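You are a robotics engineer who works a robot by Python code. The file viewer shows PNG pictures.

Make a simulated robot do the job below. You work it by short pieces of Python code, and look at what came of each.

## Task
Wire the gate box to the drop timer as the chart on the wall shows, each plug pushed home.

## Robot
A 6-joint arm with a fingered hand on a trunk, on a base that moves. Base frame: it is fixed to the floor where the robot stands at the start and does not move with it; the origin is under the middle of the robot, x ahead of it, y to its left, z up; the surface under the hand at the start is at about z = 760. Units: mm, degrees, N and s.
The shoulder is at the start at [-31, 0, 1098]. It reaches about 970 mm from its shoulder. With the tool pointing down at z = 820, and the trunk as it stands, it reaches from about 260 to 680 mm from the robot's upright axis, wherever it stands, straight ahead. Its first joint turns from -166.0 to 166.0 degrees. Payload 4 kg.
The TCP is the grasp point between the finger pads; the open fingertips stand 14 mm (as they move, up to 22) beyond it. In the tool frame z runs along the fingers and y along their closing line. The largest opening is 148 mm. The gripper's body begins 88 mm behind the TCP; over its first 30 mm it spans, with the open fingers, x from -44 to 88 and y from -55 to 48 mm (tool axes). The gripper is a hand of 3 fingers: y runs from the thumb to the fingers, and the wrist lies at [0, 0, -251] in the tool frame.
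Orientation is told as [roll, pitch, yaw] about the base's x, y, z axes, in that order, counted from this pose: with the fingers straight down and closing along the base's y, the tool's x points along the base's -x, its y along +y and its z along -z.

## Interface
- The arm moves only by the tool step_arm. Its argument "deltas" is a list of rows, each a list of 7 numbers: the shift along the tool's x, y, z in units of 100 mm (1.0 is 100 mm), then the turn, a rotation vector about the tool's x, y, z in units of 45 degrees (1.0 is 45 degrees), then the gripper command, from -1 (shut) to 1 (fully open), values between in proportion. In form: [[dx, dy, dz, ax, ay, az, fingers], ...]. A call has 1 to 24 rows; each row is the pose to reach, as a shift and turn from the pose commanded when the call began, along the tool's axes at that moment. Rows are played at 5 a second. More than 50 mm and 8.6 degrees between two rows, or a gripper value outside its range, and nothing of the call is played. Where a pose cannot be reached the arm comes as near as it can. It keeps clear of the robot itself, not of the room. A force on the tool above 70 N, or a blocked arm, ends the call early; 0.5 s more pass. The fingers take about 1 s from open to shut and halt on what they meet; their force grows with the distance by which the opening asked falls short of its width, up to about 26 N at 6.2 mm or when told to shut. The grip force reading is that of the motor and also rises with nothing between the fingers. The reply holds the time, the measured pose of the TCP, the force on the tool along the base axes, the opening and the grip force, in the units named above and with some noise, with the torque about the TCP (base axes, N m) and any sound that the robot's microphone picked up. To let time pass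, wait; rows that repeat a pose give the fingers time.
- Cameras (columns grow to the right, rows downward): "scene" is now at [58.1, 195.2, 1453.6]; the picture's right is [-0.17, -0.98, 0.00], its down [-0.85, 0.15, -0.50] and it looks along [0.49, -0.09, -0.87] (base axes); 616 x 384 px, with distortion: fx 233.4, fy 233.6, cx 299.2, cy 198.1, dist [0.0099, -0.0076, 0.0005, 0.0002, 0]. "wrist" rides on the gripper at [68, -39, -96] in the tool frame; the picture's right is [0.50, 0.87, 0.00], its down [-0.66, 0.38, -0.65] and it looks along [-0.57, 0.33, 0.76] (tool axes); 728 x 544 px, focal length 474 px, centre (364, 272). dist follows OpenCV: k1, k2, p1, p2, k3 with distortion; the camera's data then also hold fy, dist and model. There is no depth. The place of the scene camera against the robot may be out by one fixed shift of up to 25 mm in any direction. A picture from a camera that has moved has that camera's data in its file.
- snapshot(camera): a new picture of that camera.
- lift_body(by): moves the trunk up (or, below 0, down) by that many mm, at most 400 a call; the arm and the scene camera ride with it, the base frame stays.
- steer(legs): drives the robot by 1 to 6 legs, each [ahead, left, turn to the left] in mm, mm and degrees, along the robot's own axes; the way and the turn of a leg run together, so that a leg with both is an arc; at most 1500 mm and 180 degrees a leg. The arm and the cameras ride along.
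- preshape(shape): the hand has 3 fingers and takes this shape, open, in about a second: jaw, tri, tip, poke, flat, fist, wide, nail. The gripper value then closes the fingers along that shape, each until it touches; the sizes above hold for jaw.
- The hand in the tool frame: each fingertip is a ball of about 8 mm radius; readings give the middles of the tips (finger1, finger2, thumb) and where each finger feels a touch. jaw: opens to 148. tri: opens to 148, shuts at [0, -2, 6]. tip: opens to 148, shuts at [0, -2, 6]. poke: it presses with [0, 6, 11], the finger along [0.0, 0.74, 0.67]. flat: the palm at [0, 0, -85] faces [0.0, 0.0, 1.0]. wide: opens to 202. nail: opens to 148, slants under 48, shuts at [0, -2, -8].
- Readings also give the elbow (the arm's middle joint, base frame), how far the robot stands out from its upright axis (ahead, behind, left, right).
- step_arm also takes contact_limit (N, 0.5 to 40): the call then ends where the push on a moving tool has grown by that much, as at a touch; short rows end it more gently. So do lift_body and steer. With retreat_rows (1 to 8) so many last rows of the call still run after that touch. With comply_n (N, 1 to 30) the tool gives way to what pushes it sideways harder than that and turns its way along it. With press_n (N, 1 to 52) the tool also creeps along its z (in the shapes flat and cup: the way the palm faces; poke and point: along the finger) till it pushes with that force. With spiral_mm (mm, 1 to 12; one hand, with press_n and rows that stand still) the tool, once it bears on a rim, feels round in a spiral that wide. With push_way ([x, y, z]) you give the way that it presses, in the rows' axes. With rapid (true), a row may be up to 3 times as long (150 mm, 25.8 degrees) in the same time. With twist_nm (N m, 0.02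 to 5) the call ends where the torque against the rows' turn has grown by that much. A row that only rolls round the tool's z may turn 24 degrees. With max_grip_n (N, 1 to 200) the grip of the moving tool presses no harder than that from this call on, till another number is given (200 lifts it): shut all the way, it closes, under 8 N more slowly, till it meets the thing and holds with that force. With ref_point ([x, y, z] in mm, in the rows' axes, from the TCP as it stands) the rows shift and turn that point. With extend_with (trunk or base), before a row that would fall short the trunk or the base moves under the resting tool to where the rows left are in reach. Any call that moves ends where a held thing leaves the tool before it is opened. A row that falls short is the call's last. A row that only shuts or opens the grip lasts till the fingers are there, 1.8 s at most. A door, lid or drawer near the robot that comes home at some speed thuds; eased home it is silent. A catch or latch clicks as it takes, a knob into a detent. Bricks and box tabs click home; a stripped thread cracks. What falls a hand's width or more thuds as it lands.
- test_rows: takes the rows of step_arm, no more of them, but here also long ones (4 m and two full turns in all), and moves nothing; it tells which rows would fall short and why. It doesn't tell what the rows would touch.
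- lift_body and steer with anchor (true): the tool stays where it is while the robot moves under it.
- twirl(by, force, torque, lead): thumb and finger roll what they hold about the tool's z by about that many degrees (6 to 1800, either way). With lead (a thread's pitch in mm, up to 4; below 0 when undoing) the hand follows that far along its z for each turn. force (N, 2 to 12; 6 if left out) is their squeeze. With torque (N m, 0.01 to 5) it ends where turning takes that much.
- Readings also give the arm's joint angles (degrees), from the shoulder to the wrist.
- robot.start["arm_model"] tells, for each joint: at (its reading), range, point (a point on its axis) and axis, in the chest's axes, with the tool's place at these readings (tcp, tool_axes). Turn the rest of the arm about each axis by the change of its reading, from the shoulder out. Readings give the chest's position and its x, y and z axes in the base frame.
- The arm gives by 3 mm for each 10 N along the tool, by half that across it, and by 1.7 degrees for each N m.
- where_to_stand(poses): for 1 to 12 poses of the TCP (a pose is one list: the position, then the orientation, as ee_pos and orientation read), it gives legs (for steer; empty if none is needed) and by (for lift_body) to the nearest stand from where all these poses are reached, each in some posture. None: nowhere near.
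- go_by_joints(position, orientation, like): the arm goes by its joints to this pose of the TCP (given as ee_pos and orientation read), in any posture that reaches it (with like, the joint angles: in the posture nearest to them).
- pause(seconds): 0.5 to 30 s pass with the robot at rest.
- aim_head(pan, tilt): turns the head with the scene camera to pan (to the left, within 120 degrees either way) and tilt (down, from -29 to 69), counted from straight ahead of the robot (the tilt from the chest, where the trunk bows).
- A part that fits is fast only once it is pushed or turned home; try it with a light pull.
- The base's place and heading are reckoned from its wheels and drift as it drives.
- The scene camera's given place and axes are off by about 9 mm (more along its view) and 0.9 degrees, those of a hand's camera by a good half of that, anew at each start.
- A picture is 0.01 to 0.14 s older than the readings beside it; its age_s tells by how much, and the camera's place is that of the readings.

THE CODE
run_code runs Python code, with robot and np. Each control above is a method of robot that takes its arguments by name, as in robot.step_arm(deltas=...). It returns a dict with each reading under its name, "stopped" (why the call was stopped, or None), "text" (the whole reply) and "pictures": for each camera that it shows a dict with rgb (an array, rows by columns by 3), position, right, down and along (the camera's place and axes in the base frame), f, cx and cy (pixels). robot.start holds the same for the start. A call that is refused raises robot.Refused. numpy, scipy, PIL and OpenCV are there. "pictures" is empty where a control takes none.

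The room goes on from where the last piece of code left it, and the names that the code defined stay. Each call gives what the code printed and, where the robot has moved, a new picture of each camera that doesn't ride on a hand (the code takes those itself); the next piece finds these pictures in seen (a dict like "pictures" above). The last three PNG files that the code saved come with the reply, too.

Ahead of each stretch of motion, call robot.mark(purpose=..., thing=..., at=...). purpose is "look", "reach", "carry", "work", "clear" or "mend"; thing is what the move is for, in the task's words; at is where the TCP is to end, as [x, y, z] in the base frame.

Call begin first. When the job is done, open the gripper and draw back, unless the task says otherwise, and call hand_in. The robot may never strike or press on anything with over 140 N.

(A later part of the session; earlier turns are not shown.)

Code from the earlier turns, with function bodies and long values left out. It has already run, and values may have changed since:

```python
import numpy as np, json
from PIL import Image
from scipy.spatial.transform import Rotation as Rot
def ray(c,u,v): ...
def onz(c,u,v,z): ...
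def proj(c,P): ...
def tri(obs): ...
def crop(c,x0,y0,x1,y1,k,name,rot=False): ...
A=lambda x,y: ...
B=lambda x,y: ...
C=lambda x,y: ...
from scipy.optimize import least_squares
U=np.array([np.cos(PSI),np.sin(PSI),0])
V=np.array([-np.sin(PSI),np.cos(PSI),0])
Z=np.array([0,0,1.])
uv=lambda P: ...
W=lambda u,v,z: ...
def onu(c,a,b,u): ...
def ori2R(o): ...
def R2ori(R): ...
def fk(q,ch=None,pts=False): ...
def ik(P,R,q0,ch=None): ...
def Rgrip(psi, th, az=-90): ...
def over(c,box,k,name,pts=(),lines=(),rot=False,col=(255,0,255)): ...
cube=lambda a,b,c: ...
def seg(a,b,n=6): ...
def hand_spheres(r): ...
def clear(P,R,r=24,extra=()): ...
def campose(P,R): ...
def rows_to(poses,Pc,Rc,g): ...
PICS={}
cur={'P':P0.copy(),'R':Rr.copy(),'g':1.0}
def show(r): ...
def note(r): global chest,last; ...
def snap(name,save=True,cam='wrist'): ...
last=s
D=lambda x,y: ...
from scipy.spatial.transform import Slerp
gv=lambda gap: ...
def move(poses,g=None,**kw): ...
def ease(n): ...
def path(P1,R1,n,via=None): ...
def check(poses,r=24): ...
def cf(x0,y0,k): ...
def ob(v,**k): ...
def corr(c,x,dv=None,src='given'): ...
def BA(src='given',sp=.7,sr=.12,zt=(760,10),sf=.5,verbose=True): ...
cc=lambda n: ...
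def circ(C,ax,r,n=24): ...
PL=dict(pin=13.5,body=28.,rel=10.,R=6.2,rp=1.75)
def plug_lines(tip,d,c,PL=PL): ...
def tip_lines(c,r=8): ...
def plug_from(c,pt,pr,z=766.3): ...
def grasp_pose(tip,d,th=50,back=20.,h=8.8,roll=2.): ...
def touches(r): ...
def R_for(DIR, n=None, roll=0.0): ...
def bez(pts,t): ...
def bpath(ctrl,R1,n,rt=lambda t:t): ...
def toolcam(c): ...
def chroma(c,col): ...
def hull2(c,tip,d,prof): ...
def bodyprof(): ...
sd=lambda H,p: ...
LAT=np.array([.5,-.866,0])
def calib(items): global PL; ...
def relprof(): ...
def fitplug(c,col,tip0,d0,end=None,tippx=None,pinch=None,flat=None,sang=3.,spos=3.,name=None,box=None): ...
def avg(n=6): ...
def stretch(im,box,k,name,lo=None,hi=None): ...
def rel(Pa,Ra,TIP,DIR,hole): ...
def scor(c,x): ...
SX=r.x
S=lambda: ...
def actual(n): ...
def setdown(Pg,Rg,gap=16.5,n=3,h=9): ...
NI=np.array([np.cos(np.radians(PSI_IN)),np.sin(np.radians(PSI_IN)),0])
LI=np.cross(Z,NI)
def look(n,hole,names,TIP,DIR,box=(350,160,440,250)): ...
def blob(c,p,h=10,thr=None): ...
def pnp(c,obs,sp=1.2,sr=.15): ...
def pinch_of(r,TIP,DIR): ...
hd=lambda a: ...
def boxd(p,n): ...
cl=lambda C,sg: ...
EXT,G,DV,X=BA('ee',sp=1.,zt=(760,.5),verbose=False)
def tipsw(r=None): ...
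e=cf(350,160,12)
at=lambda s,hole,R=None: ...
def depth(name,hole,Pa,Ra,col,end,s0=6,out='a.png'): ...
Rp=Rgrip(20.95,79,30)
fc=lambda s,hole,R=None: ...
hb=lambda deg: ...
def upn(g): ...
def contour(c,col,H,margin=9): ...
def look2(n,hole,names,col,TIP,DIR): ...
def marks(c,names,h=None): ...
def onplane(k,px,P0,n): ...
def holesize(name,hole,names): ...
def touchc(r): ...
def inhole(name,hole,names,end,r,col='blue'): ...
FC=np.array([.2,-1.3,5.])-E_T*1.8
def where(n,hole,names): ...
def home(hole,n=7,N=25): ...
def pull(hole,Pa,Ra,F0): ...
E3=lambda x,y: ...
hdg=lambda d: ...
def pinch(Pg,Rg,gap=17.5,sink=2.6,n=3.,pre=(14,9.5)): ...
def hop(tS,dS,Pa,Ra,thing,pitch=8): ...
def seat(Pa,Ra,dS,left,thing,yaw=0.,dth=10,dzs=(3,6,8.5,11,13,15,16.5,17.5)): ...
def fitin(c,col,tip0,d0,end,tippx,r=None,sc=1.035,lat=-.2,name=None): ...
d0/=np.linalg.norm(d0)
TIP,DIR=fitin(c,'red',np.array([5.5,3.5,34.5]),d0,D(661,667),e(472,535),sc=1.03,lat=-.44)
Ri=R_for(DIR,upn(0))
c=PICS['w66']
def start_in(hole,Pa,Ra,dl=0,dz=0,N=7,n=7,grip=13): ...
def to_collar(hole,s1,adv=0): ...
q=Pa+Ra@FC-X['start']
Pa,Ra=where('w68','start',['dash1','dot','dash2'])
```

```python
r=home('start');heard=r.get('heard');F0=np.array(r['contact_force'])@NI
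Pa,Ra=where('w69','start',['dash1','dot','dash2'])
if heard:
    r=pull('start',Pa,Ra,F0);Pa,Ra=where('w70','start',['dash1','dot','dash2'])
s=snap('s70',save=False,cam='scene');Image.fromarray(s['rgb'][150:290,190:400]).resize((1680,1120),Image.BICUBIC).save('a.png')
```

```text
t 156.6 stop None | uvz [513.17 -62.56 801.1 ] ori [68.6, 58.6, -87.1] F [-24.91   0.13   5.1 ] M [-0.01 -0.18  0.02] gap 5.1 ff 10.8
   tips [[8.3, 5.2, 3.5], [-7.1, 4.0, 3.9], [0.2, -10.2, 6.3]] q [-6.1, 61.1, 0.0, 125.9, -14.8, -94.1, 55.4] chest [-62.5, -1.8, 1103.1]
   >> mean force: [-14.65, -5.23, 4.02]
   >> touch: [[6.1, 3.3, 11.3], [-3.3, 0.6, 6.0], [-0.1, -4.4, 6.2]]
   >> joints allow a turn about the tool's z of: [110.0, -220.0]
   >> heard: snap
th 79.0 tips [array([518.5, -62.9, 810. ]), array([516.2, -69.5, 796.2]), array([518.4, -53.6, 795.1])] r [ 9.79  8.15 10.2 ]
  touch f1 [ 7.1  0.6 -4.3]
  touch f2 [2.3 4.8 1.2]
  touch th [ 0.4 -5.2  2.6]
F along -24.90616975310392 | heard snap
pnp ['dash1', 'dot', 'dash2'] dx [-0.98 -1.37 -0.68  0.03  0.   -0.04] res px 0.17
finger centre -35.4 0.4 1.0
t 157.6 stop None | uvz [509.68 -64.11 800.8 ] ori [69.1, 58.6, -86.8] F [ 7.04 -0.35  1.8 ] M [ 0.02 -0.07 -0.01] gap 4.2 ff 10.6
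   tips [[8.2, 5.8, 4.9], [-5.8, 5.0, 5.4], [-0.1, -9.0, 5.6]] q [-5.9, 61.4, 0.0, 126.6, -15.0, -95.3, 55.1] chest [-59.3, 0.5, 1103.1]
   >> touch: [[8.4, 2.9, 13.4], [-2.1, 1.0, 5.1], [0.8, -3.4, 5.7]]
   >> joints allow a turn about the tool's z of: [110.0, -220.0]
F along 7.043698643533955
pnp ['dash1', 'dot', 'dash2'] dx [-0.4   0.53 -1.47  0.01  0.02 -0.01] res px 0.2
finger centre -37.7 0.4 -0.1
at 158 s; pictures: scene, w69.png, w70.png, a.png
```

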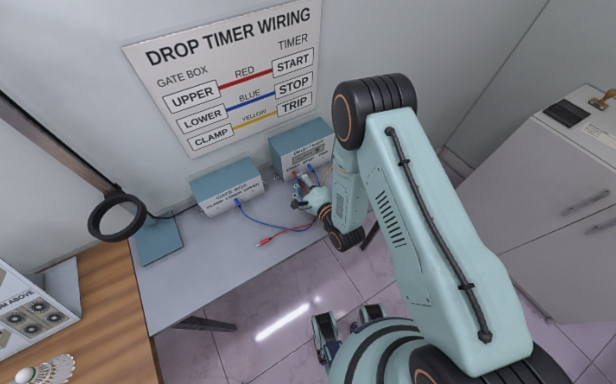

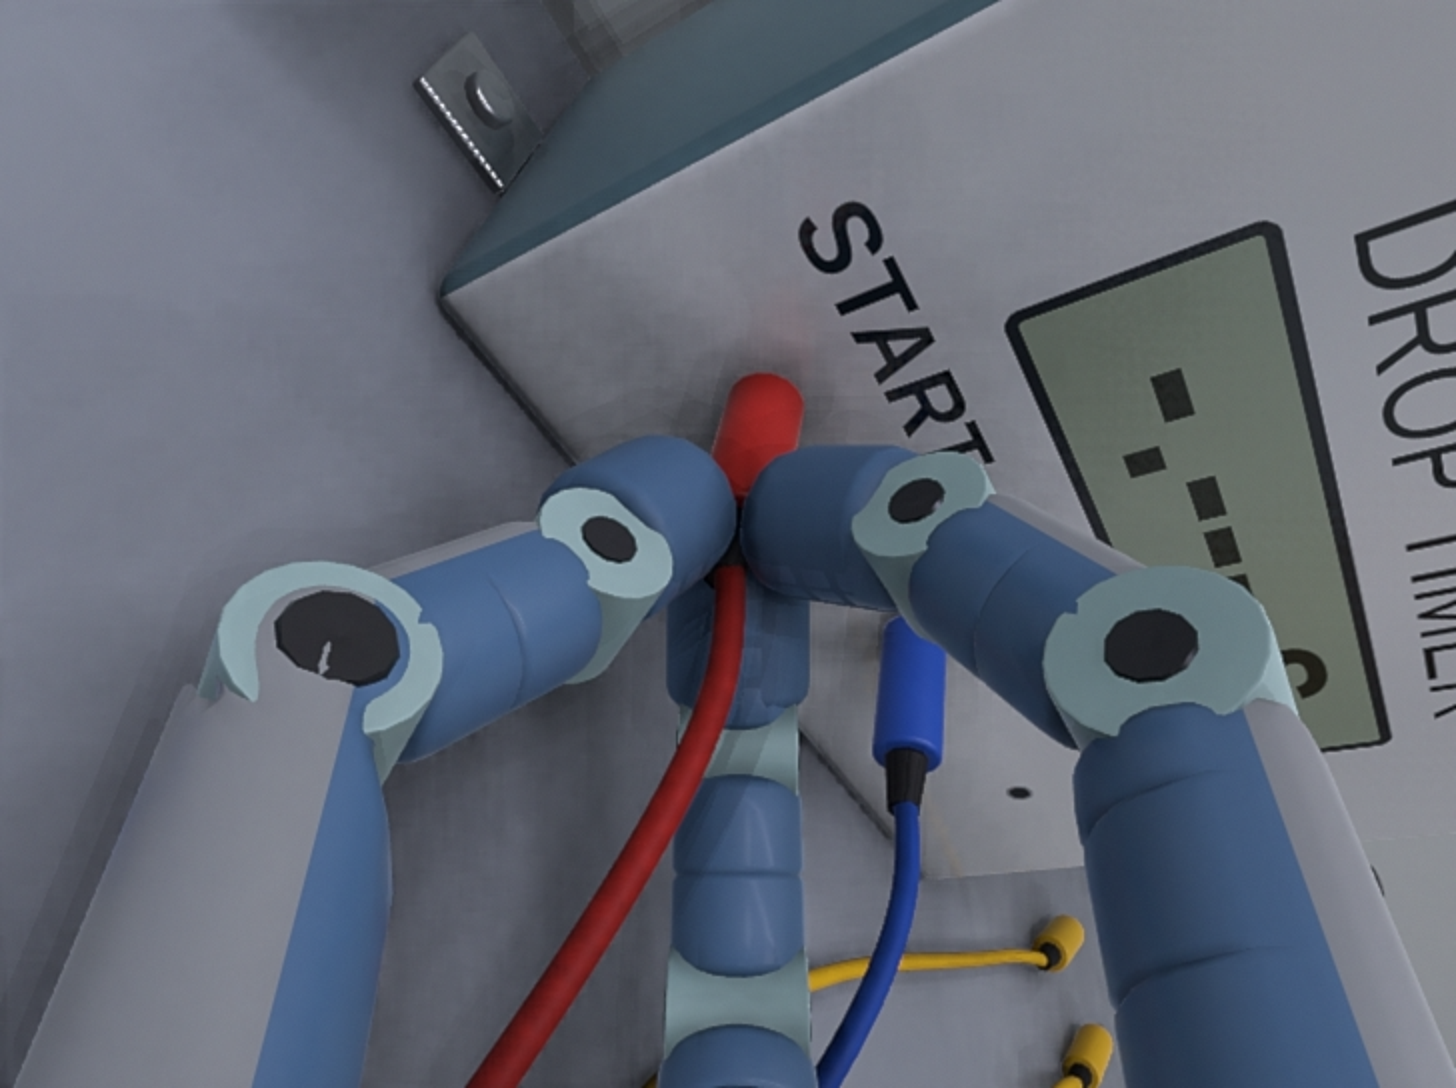

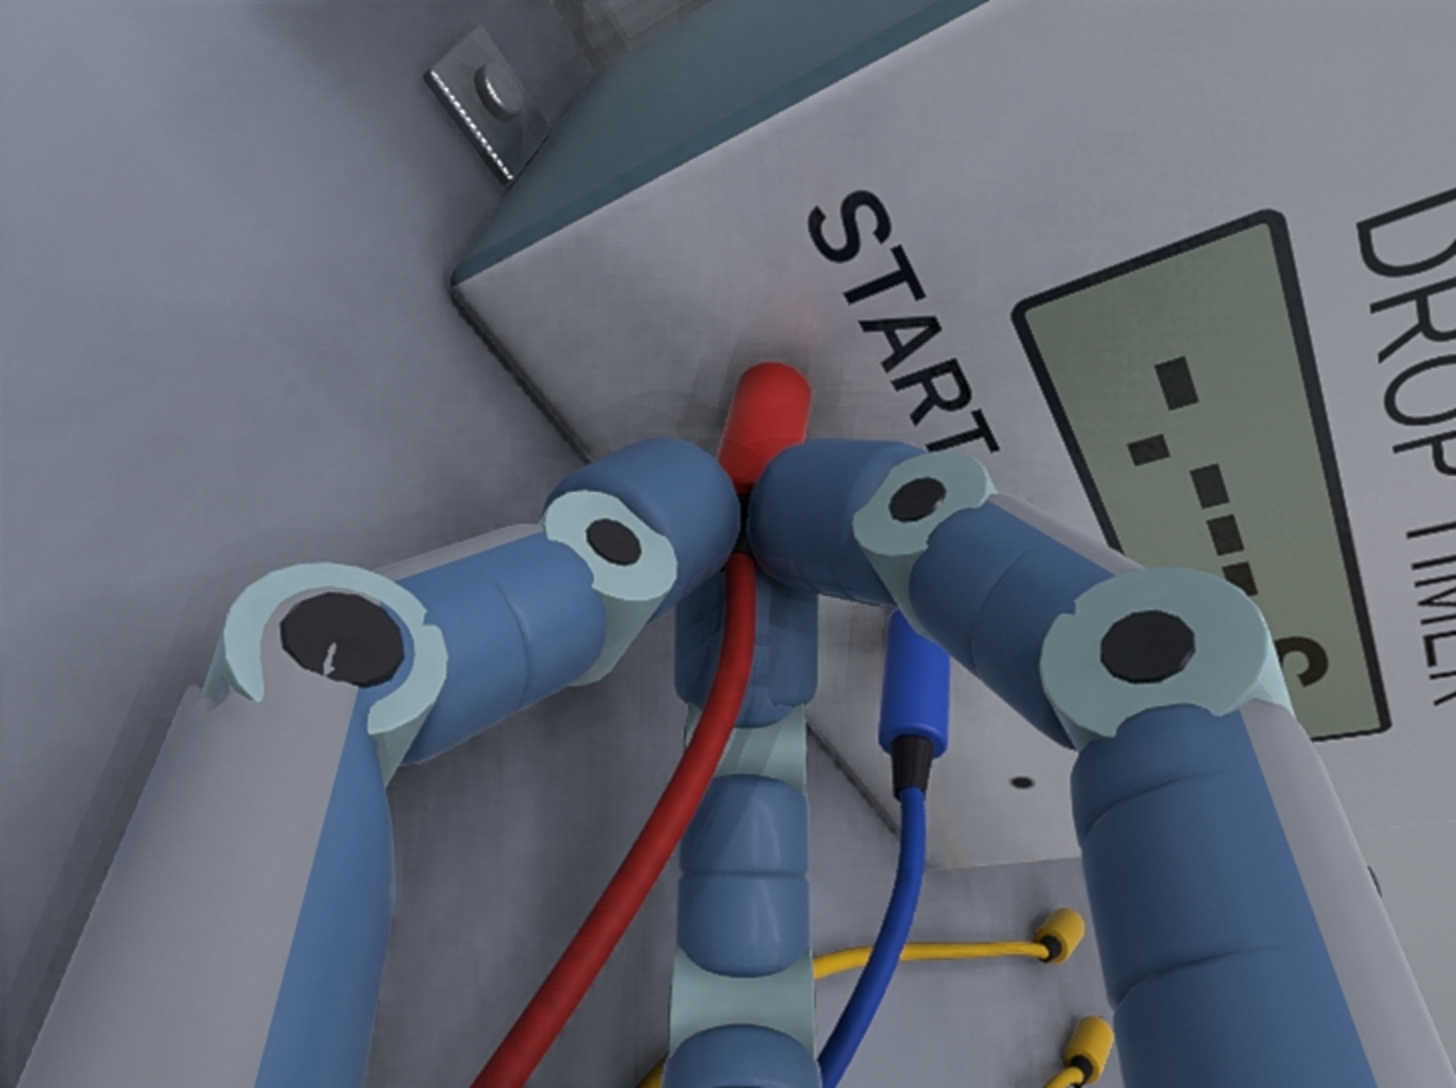

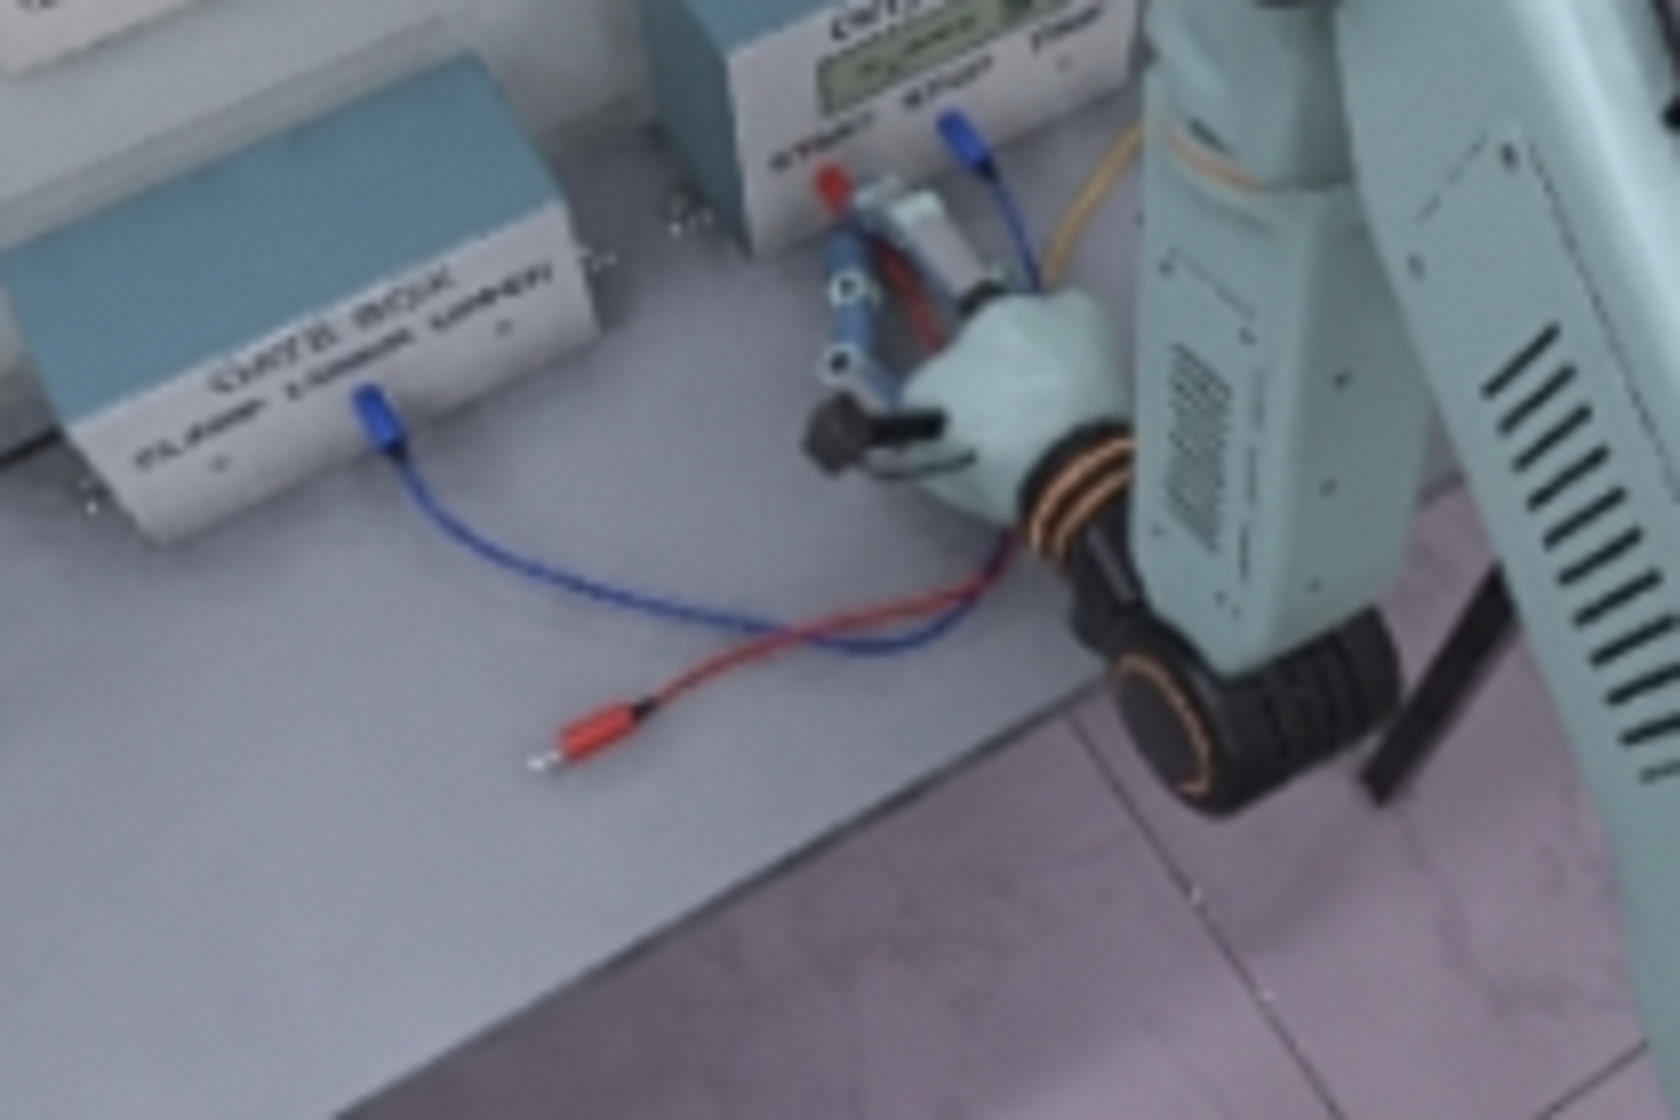

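```python
sc=scor(PICS['s70'],SX);e8=cf(190,150,8)
tR2,dR2=plug_from(sc,e8(526,767),e8(657,705));print(uv(tR2),hdg(dR2))
for nm,pts,z in(('red',[(700,672),(800,635),(900,606),(980,580),(1015,535)],764),('blue',[(480,548),(600,595),(720,622),(860,650),(950,618),(1000,555)],763)):
    print(nm,[uv(onz(sc,*e8(*p),z))[:2].round(0) for p in pts])
print('check',uv(onz(sc,*e8(405,465),796.2)),uv(onz(sc,*e8(992,180),796.2)))
Pg,Rg=grasp_pose(tR2,dR2,th=50,back=18.5,h=8.8,roll=0)
Pc,Rc_=cur['P'].copy(),cur['R']
ps=[(Pc+NI*3,Rc_),(Pc+NI*1+Z*2,Rc_)]+bpath([Pc-NI*10+Z*65,Pc-U*55+V*45+Z*70,Pg+Z*70-V*25,Pg+Z*18],Rg,17,rt=lambda t:(t-.08)/.9)
check(ps+[(Pg,Rg)]);print(robot.test_rows(deltas=rows_to(ps+[(Pg,Rg)],cur['P'],cur['R'],0))['text'][:200])
```

```text
plug [392.55 157.54 766.3 ] heading 107.5 len 52.9
[392.49 156.59 766.3 ] 107.5
red [array([394.,  84.]), array([387.,  44.]), array([378.,   5.]), array([372., -28.]), array([381., -50.])]
blue [array([485., 135.]), array([443., 103.]), array([408.,  68.]), array([371.,  27.]), array([364., -10.]), array([377., -41.])]
check [514.69 146.41 796.2 ] [ 514.19 -122.    796.2 ]
clear {'gate': 87, 'timer': 21, 'wall': 113, 'ring': 232, 'post': 314, 'table': -3} step [23.6  7.4] q min [  -9.86   39.71    0.    116.57 -105.66  -95.48   48.99] max [  5.19  61.41   0.   133.39 -15.3  -50.02  72.12]
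every row is in reach
fingertips at the last pose, as now bent (base frame): [[319.0, 268.0, 784.0], [327.0, 262.0, 774.0], [313.0, 258.0, 772.0]]
at 158 s; pictures: scene
```

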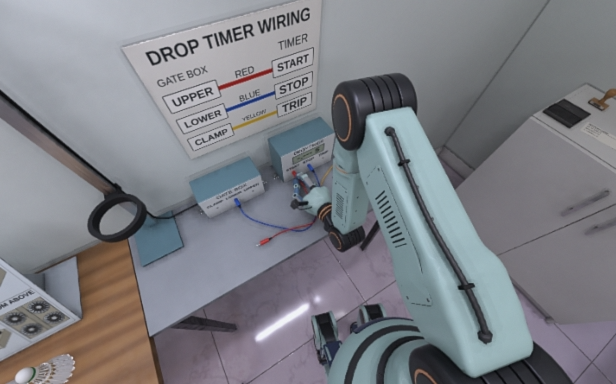

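```python
robot.mark(purpose='reach',thing='second red plug',at=Pg.round(1).tolist())
r=move(ps,g=[gv(26)]*11+[gv(21)]*8,max_grip_n=3);tipsw();c=snap('w71')
```

```text
t 161.7 stop None | uvz [393.24 127.01 797.  ] ori [30.6, 41.7, -30.7] F [ 0.03 -0.76 -0.1 ] M [-0.03  0.    0.03] gap 19.8 ff 0.0
   tips [[16.3, 8.9, 5.9], [-16.2, 8.4, 6.6], [0.0, -18.0, 5.5]] q [-10.1, 44.3, 0.0, 117.6, -105.6, -50.3, 72.5] chest [-59.8, 0.5, 1102.8]
   >> joints allow a turn about the tool's z of: [100.0, -240.0]
th 50.0 tips [array([393.8, 143.5, 807.4]), array([408.5, 124.8, 785.2]), array([377.5, 126.4, 786.6])] r [18.57 18.25 18.  ]
at 162 s; pictures: scene, w71.png
```

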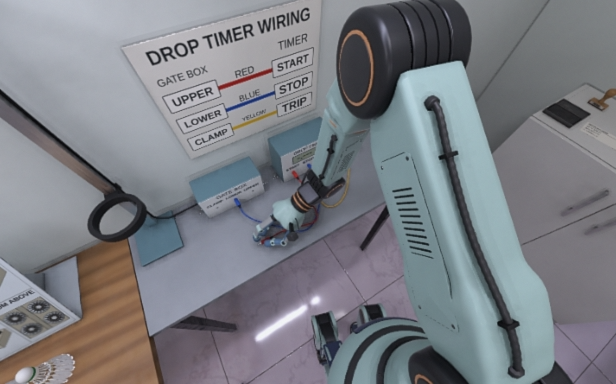

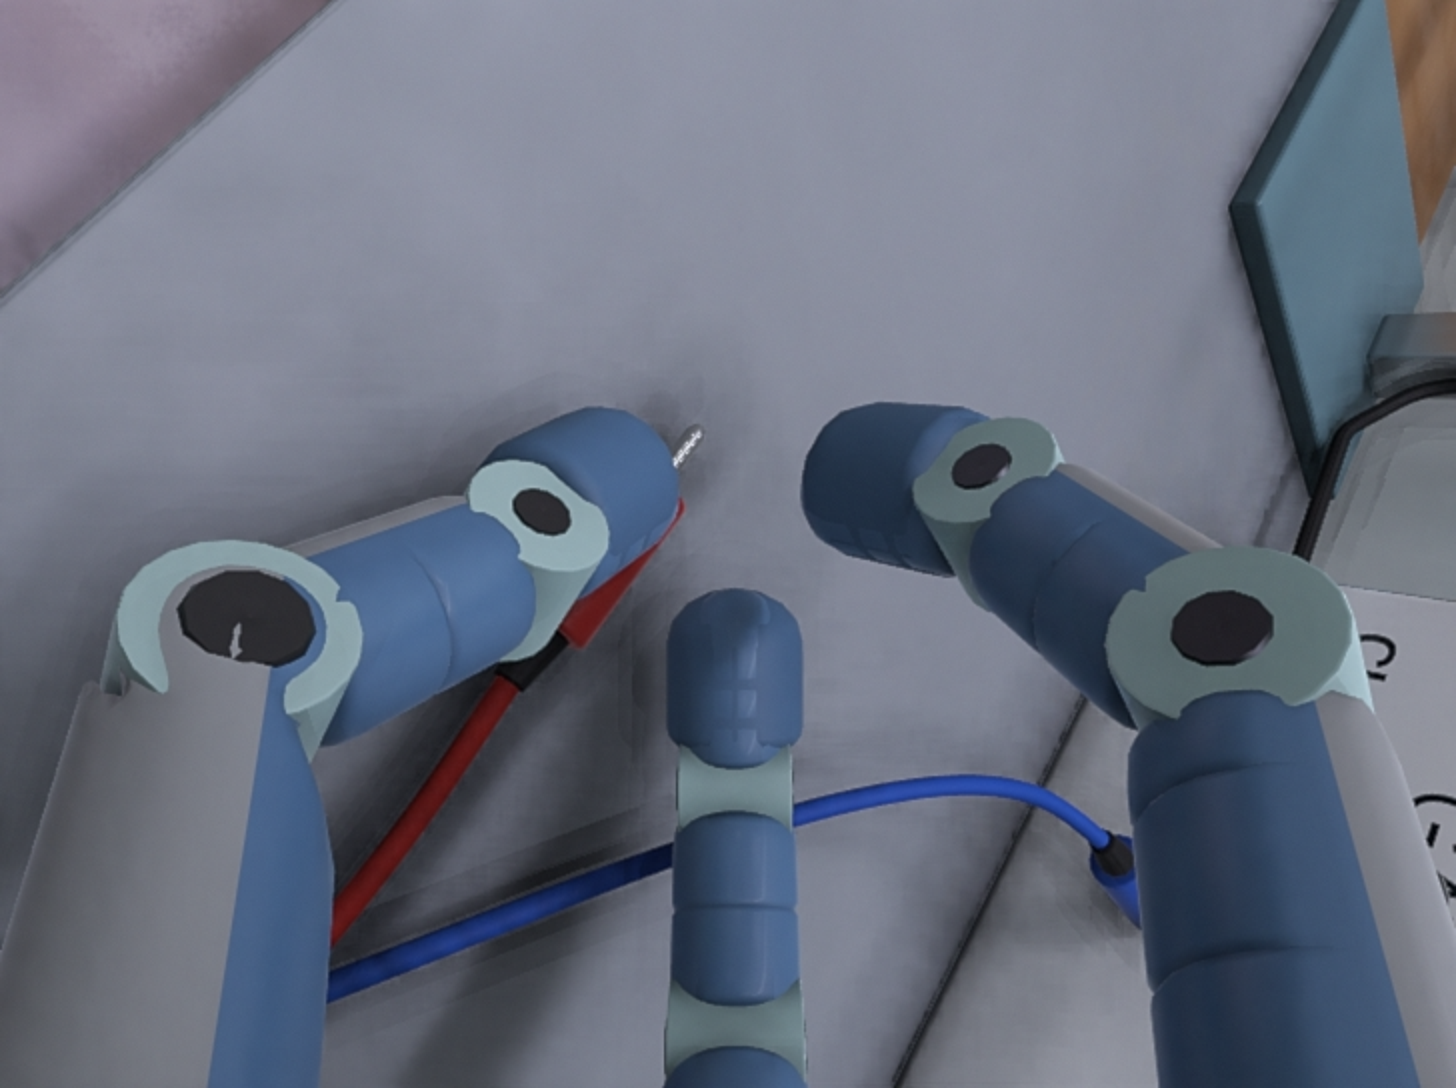

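```python
c=PICS['w71'];print(c['ee'][0]-cur['P']);Pa,Ra=c['ee'][0].copy(),c['ee'][1];Pa[2]=(Pa[2]-.7+cur['P'][2])/2
k=corr(dict(c,ee=(Pa,Ra)),EXT,None,'ee')
t0,d0=plug_from(k,D(697,429),D(510,678));tR2,dR2=fitplug(k,'red',t0,d0,tippx=D(697,429),end=D(510,678),flat=766.1,name='a.png');print(uv(tR2),hdg(dR2))
cur.update(P=Pa,R=Ra)
Pg,Rg=grasp_pose(tR2,dR2,th=50,back=17.5,h=8.8,roll=0);print('shift',uv(Pg)-uv(Pa))
robot.mark(purpose='reach',thing='second red plug',at=Pg.round(1).tolist())
r=pinch(Pg,Rg,pre=(15,10));c=snap('w72')
```

```text
[0.99 2.   0.03]
plug [392.12 151.77 766.3 ] heading 110.2 len 48.7
fit n 82 rms 0.28 mean -0.01 dx [-0.02  0.35 -0.2  -0.17  0.04]
[392.15 153.27 766.09] 110.3
shift [ -0.43  -3.84 -17.66]
t 163.7 stop stopped in row 7: the force on the tool changed by as much as was asked; the commanded pose now lies on the row's line, as far along as the tool got | uvz [391.46 121.27 779.7 ] ori [30.7, 41.5, -27.8] F [-0.2  -0.24  0.1 ] M [ 0.01 -0.03 -0.03] gap 17.6 ff 0.0
   tips [[14.9, 7.7, 5.9], [-13.6, 7.7, 6.4], [-0.4, -16.2, 6.2]] q [-9.6, 47.3, 0.0, 114.5, -108.9, -50.9, 72.4] chest [-59.8, 0.4, 1102.8]
   >> touch: [-, -, [-5.0, -17.8, 14.4]]
   >> joints allow a turn about the tool's z of: [100.0, -240.0]
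   >> stopped in row 7: the force on the tool changed by as much as was asked; the commanded pose now lies on the row's line, as far along as the tool got
th 49.9 tips [array([390.9, 136.6, 788.7]), array([404.9, 120.9, 769.5]), array([377.6, 120.7, 769.2])] r [16.77 15.63 16.2 ]
  touch th [ 1.   3.2 -8.9]
t 164.8 stop None | uvz [391.06 121.63 777.6 ] ori [30.8, 41.7, -27.8] F [-0.32  0.55  1.9 ] M [0.   0.04 0.  ] gap 16.1 ff 3.6
   tips [[9.2, 6.2, 5.0], [-12.2, 7.8, 4.7], [-0.1, -14.0, 5.0]] q [-9.6, 47.6, 0.0, 114.4, -108.8, -50.9, 72.2] chest [-60.0, 0.3, 1102.9]
   >> touch: [-, [-10.3, 0.8, 4.7], [-4.5, -13.1, 10.7]]
   >> joints allow a turn about the tool's z of: [100.0, -240.0]
th 50.1 tips [array([392. , 132.6, 782.9]), array([403.9, 120.8, 769.5]), array([379. , 121.1, 769. ])] r [11.09 14.48 14.  ]
  touch f2 [-7.  -1.1 -1.4]
  touch th [ 3.   2.2 -6.2]
at 165 s; pictures: scene, a.png, w72.png
```

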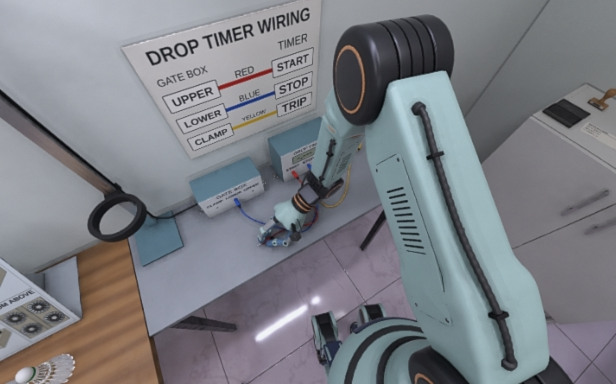

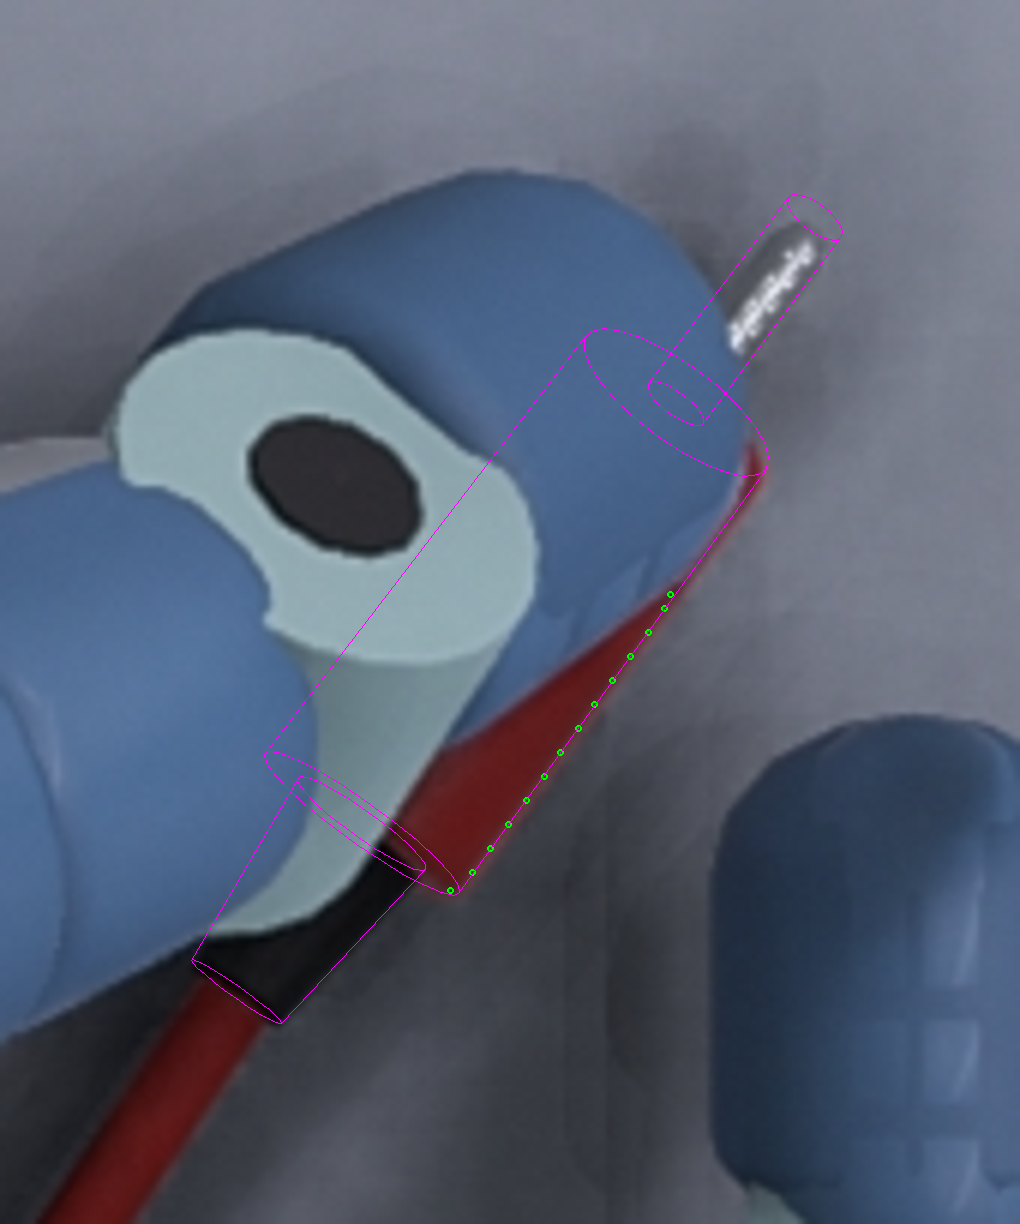

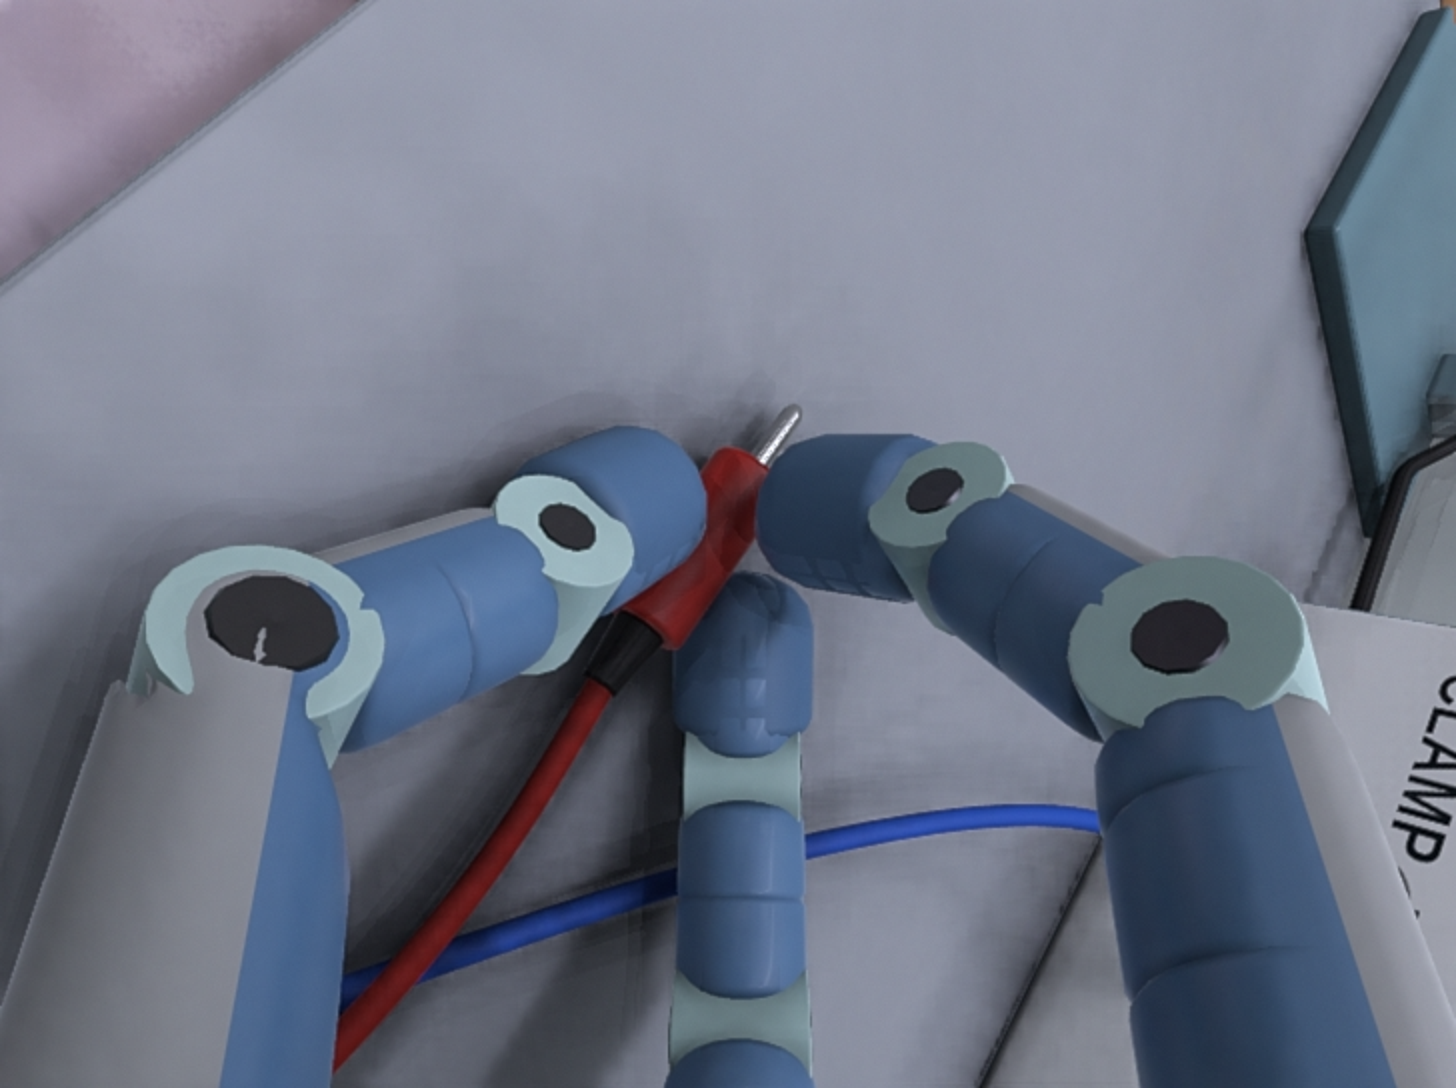

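```python
c=PICS['w72'];Pa,Ra=c['ee'][0]-Z*.7,c['ee'][1]
k=corr(dict(c,ee=(Pa,Ra)),EXT,None,'ee')
t0,d0=plug_from(k,D(796,409),D(601,683));t_,d_=fitplug(k,'red',t0,d0,tippx=D(796,409),end=D(601,683),flat=766.1);print(uv(t_),hdg(d_))
CP=toolcam(c)['position']
def truepose(t_,d_,Pa,Ra,lat=-.4):
    T_=Ra.T@(t_-Pa);D_=Ra.T@d_;mid=(np.array(last['fingertips'][1])+np.array(last['fingertips'][2]))/2
    def res(s):
        T=CP+(T_-CP)*s;q=T-D_*((T-mid)@D_);return T,q,(q-mid)@LAT
    s=least_squares(lambda s:[(s[0]-1.028)/.012,(res(s[0])[2]-lat)/.7],[1.03]).x[0];T,q,l_=res(s)
    print('scale',round(s,3),'TIP',T,'Q',q,'lat',round(l_,2),'p',((T-q)@D_).round(1));return T,D_,q,(T-q)@D_
TIP,DIR,Qt,p_=truepose(t_,d_,Pa,Ra)
n_=Rot.from_rotvec(Z*np.radians(-3)).apply(upn(15));R1=R_for(DIR,n_)
Q1=X['lower']-NI*(p_*np.cos(np.radians(15))+2.8)+Z*15.5;P1=Q1-R1@Qt
cur.update(P=Pa-Z*.5,R=Ra);Pc=cur['P'].copy()
ps=bpath([Pc+Z*40,Pc+Z*62+U*25+V*25,P1-U*45+Z*8+V*8,P1],R1,17,rt=lambda t:(t-.1)/.8)
for p,R in ps: print(uv(p+R@Qt).round(0),uv(p+R@TIP).round(0),hdg(R@DIR),round(np.degrees(np.arccos(-R[2,2])),1))
check(ps,14)
```

```text
plug [387.9  150.66 766.3 ] heading 112.8 len 48.8
fit n 139 rms 0.49 mean -0.27 dx [ 0.06 -0.06 -0.21  0.46 -0.06]
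[388.16 151.71 766.08] 112.3
scale 1.036 TIP [ 8.96  4.29 34.24] Q [-10.13  -5.36   8.67] lat -0.03 p 33.3
[392. 121. 768.] [391. 154. 768.] 112.3 50.1
[392. 122. 774.] [392. 155. 774.] 112.3 50.1
[394. 123. 781.] [395. 157. 781.] 108.7 50.5
[397. 125. 788.] [402. 158. 789.] 102.0 51.4
[401. 128. 795.] [411. 160. 796.] 94.6 52.5
[407. 132. 801.] [421. 162. 803.] 86.7 53.7
[415. 135. 807.] [433. 163. 810.] 78.4 55.2
[424. 139. 811.] [446. 164. 815.] 69.8 56.7
[435. 143. 814.] [460. 164. 819.] 61.2 58.2
[447. 146. 816.] [475. 163. 822.] 52.6 59.8
[459. 148. 817.] [489. 161. 823.] 44.2 61.2
[471. 149. 817.] [503. 158. 824.] 36.1 62.6
[483. 150. 816.] [515. 154. 824.] 28.6 63.7
[494. 150. 815.] [526. 150. 824.] 21.7 64.7
[503. 149. 814.] [535. 147. 823.] 18.0 65.2
[511. 148. 813.] [543. 146. 821.] 18.0 65.2
[518. 147. 812.] [550. 145. 820.] 18.0 65.2
clear {'gate': 18, 'timer': 106, 'wall': 108, 'ring': 103, 'post': 210, 'table': 3} step [12.2  8.8] q min [ -46.52   41.01    0.    114.79 -109.24  -74.05   45.94] max [ -9.28  49.62   0.   140.62  32.67 -50.19  73.19]
at 165 s; pictures: none, as the robot has not moved
```

```python
ps=bpath([Pc+Z*40,Pc+Z*62+U*25+V*25,P1-U*45+Z*8+V*8,P1],R1,18,rt=lambda t:(t-.1)/.8);check(ps,14)
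robot.mark(purpose='carry',thing='second red plug, onto the blue plug in LOWER to seat the grip',at=P1.round(1).tolist())
r=move(ps);tipsw();c=snap('w73')
```

```text
clear {'gate': 18, 'timer': 106, 'wall': 108, 'ring': 103, 'post': 210, 'table': 3} step [11.5  8.3] q min [ -46.44   41.02    0.    114.77 -109.2   -74.12   46.06] max [ -9.27  49.62   0.   140.47  32.61 -50.24  73.1 ]
t 168.8 stop stopped in row 18: the held thing left the tool; the commanded pose is now the measured one | uvz [502.03 150.37 829.7 ] ori [48.7, 50.9, -109.3] F [-0.49  0.4   0.2 ] M [ 0.03 -0.   -0.02] gap 12.1 ff 3.1
   tips [[9.8, 4.8, 4.6], [-9.0, 5.2, 3.6], [-0.4, -12.9, 4.8]] q [-46.4, 49.2, 0.0, 128.4, 32.4, -72.1, 55.0] chest [-59.9, 0.4, 1102.8]
   >> joints allow a turn about the tool's z of: [110.0, -220.0]
   >> stopped in row 18: the held thing left the tool; the commanded pose is now the measured one
th 65.4 tips [array([510.8, 150.5, 837.7]), array([502.3, 141.2, 823.7]), array([504.6, 161. , 821.3])] r [10.91 10.39 12.91]
at 169 s; pictures: scene, w73.png
```

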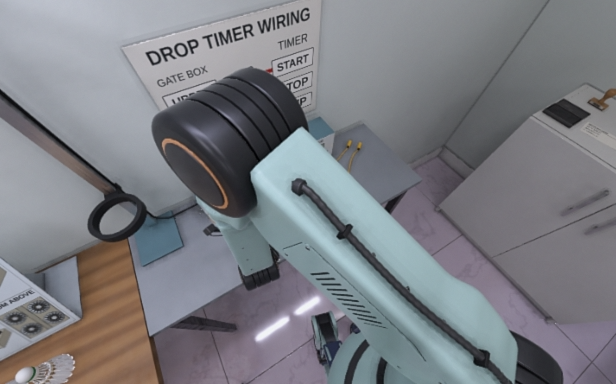

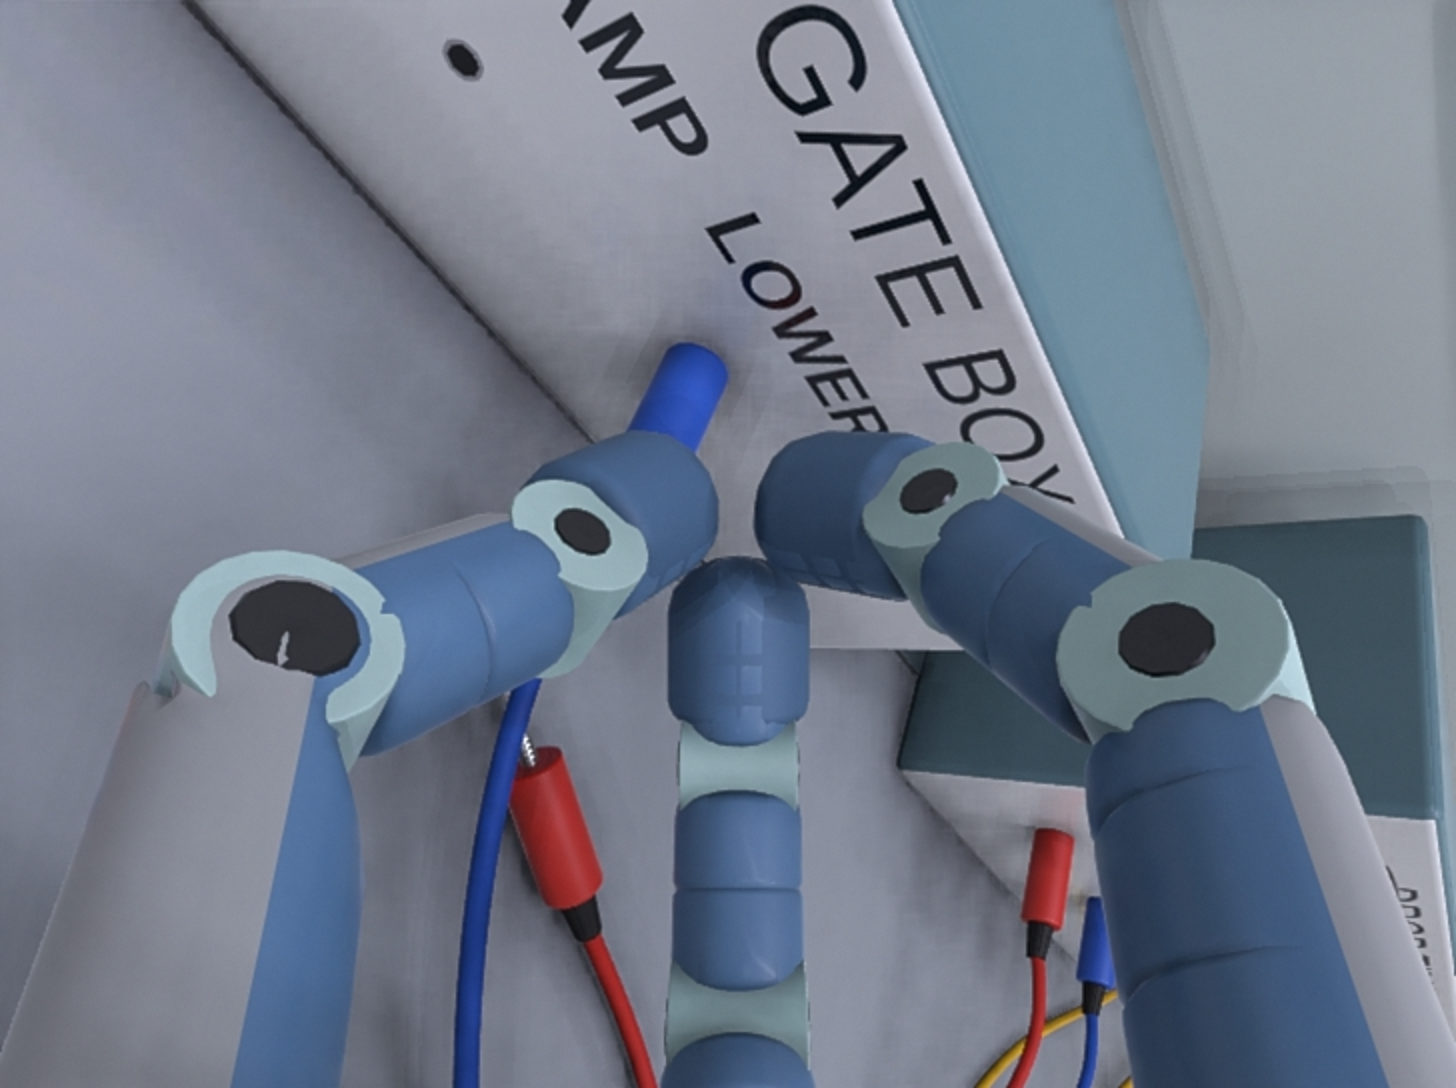

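```python
c=PICS['w73'];Pa,Ra=pnp(c,marks(c,['clamp']));k=corr(dict(c,ee=(Pa,Ra)),EXT,None,'ee')
r_=onz(k,*D(588,938),766.1);f_=onz(k,*D(527,738),766.1);d0=(f_-r_)/np.linalg.norm(f_-r_);t0=r_+d0*50.5
tR2,dR2=fitplug(k,'red',t0,d0,end=D(588,938),flat=766.1,name='a.png');print(uv(tR2),hdg(dR2),'pinch',uv(tR2-dR2*31))
print('red cord',[uv(onz(k,*D(*p),763)).round(0) for p in[(615,990),(645,1080)]])
for p in [(525,690),(497,790),(476,900),(467,1000),(465,1080)]: print([uv(onz(k,*D(*p),z)).round(0) for z in(765,775,785,793)])
s=snap('s73',cam='scene')
```

```text
pnp ['clamp'] dx [-0.39  0.23 -0.37 -0.01  0.01  0.01] res px 0.02
fit n 201 rms 0.28 mean -0.15 dx [-0.11  0.6   0.   -1.5   0.08]
[494.41 129.42 766.1 ] 76.5 pinch [476.87 103.86 766.1 ]
red cord [array([460.,  71., 763.]), array([447.,  53., 763.])]
[array([498., 126., 765.]), array([494., 134., 775.]), array([490., 142., 785.]), array([487., 148., 793.])]
[array([480., 122., 765.]), array([477., 130., 775.]), array([475., 138., 785.]), array([473., 145., 793.])]
[array([462., 116., 765.]), array([461., 124., 775.]), array([460., 133., 785.]), array([459., 140., 793.])]
[array([448., 109., 765.]), array([448., 118., 775.]), array([448., 127., 785.]), array([447., 134., 793.])]
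[array([437., 102., 765.]), array([438., 111., 775.]), array([438., 121., 785.]), array([439., 128., 793.])]
at 169 s; pictures: a.png, s73.png
```

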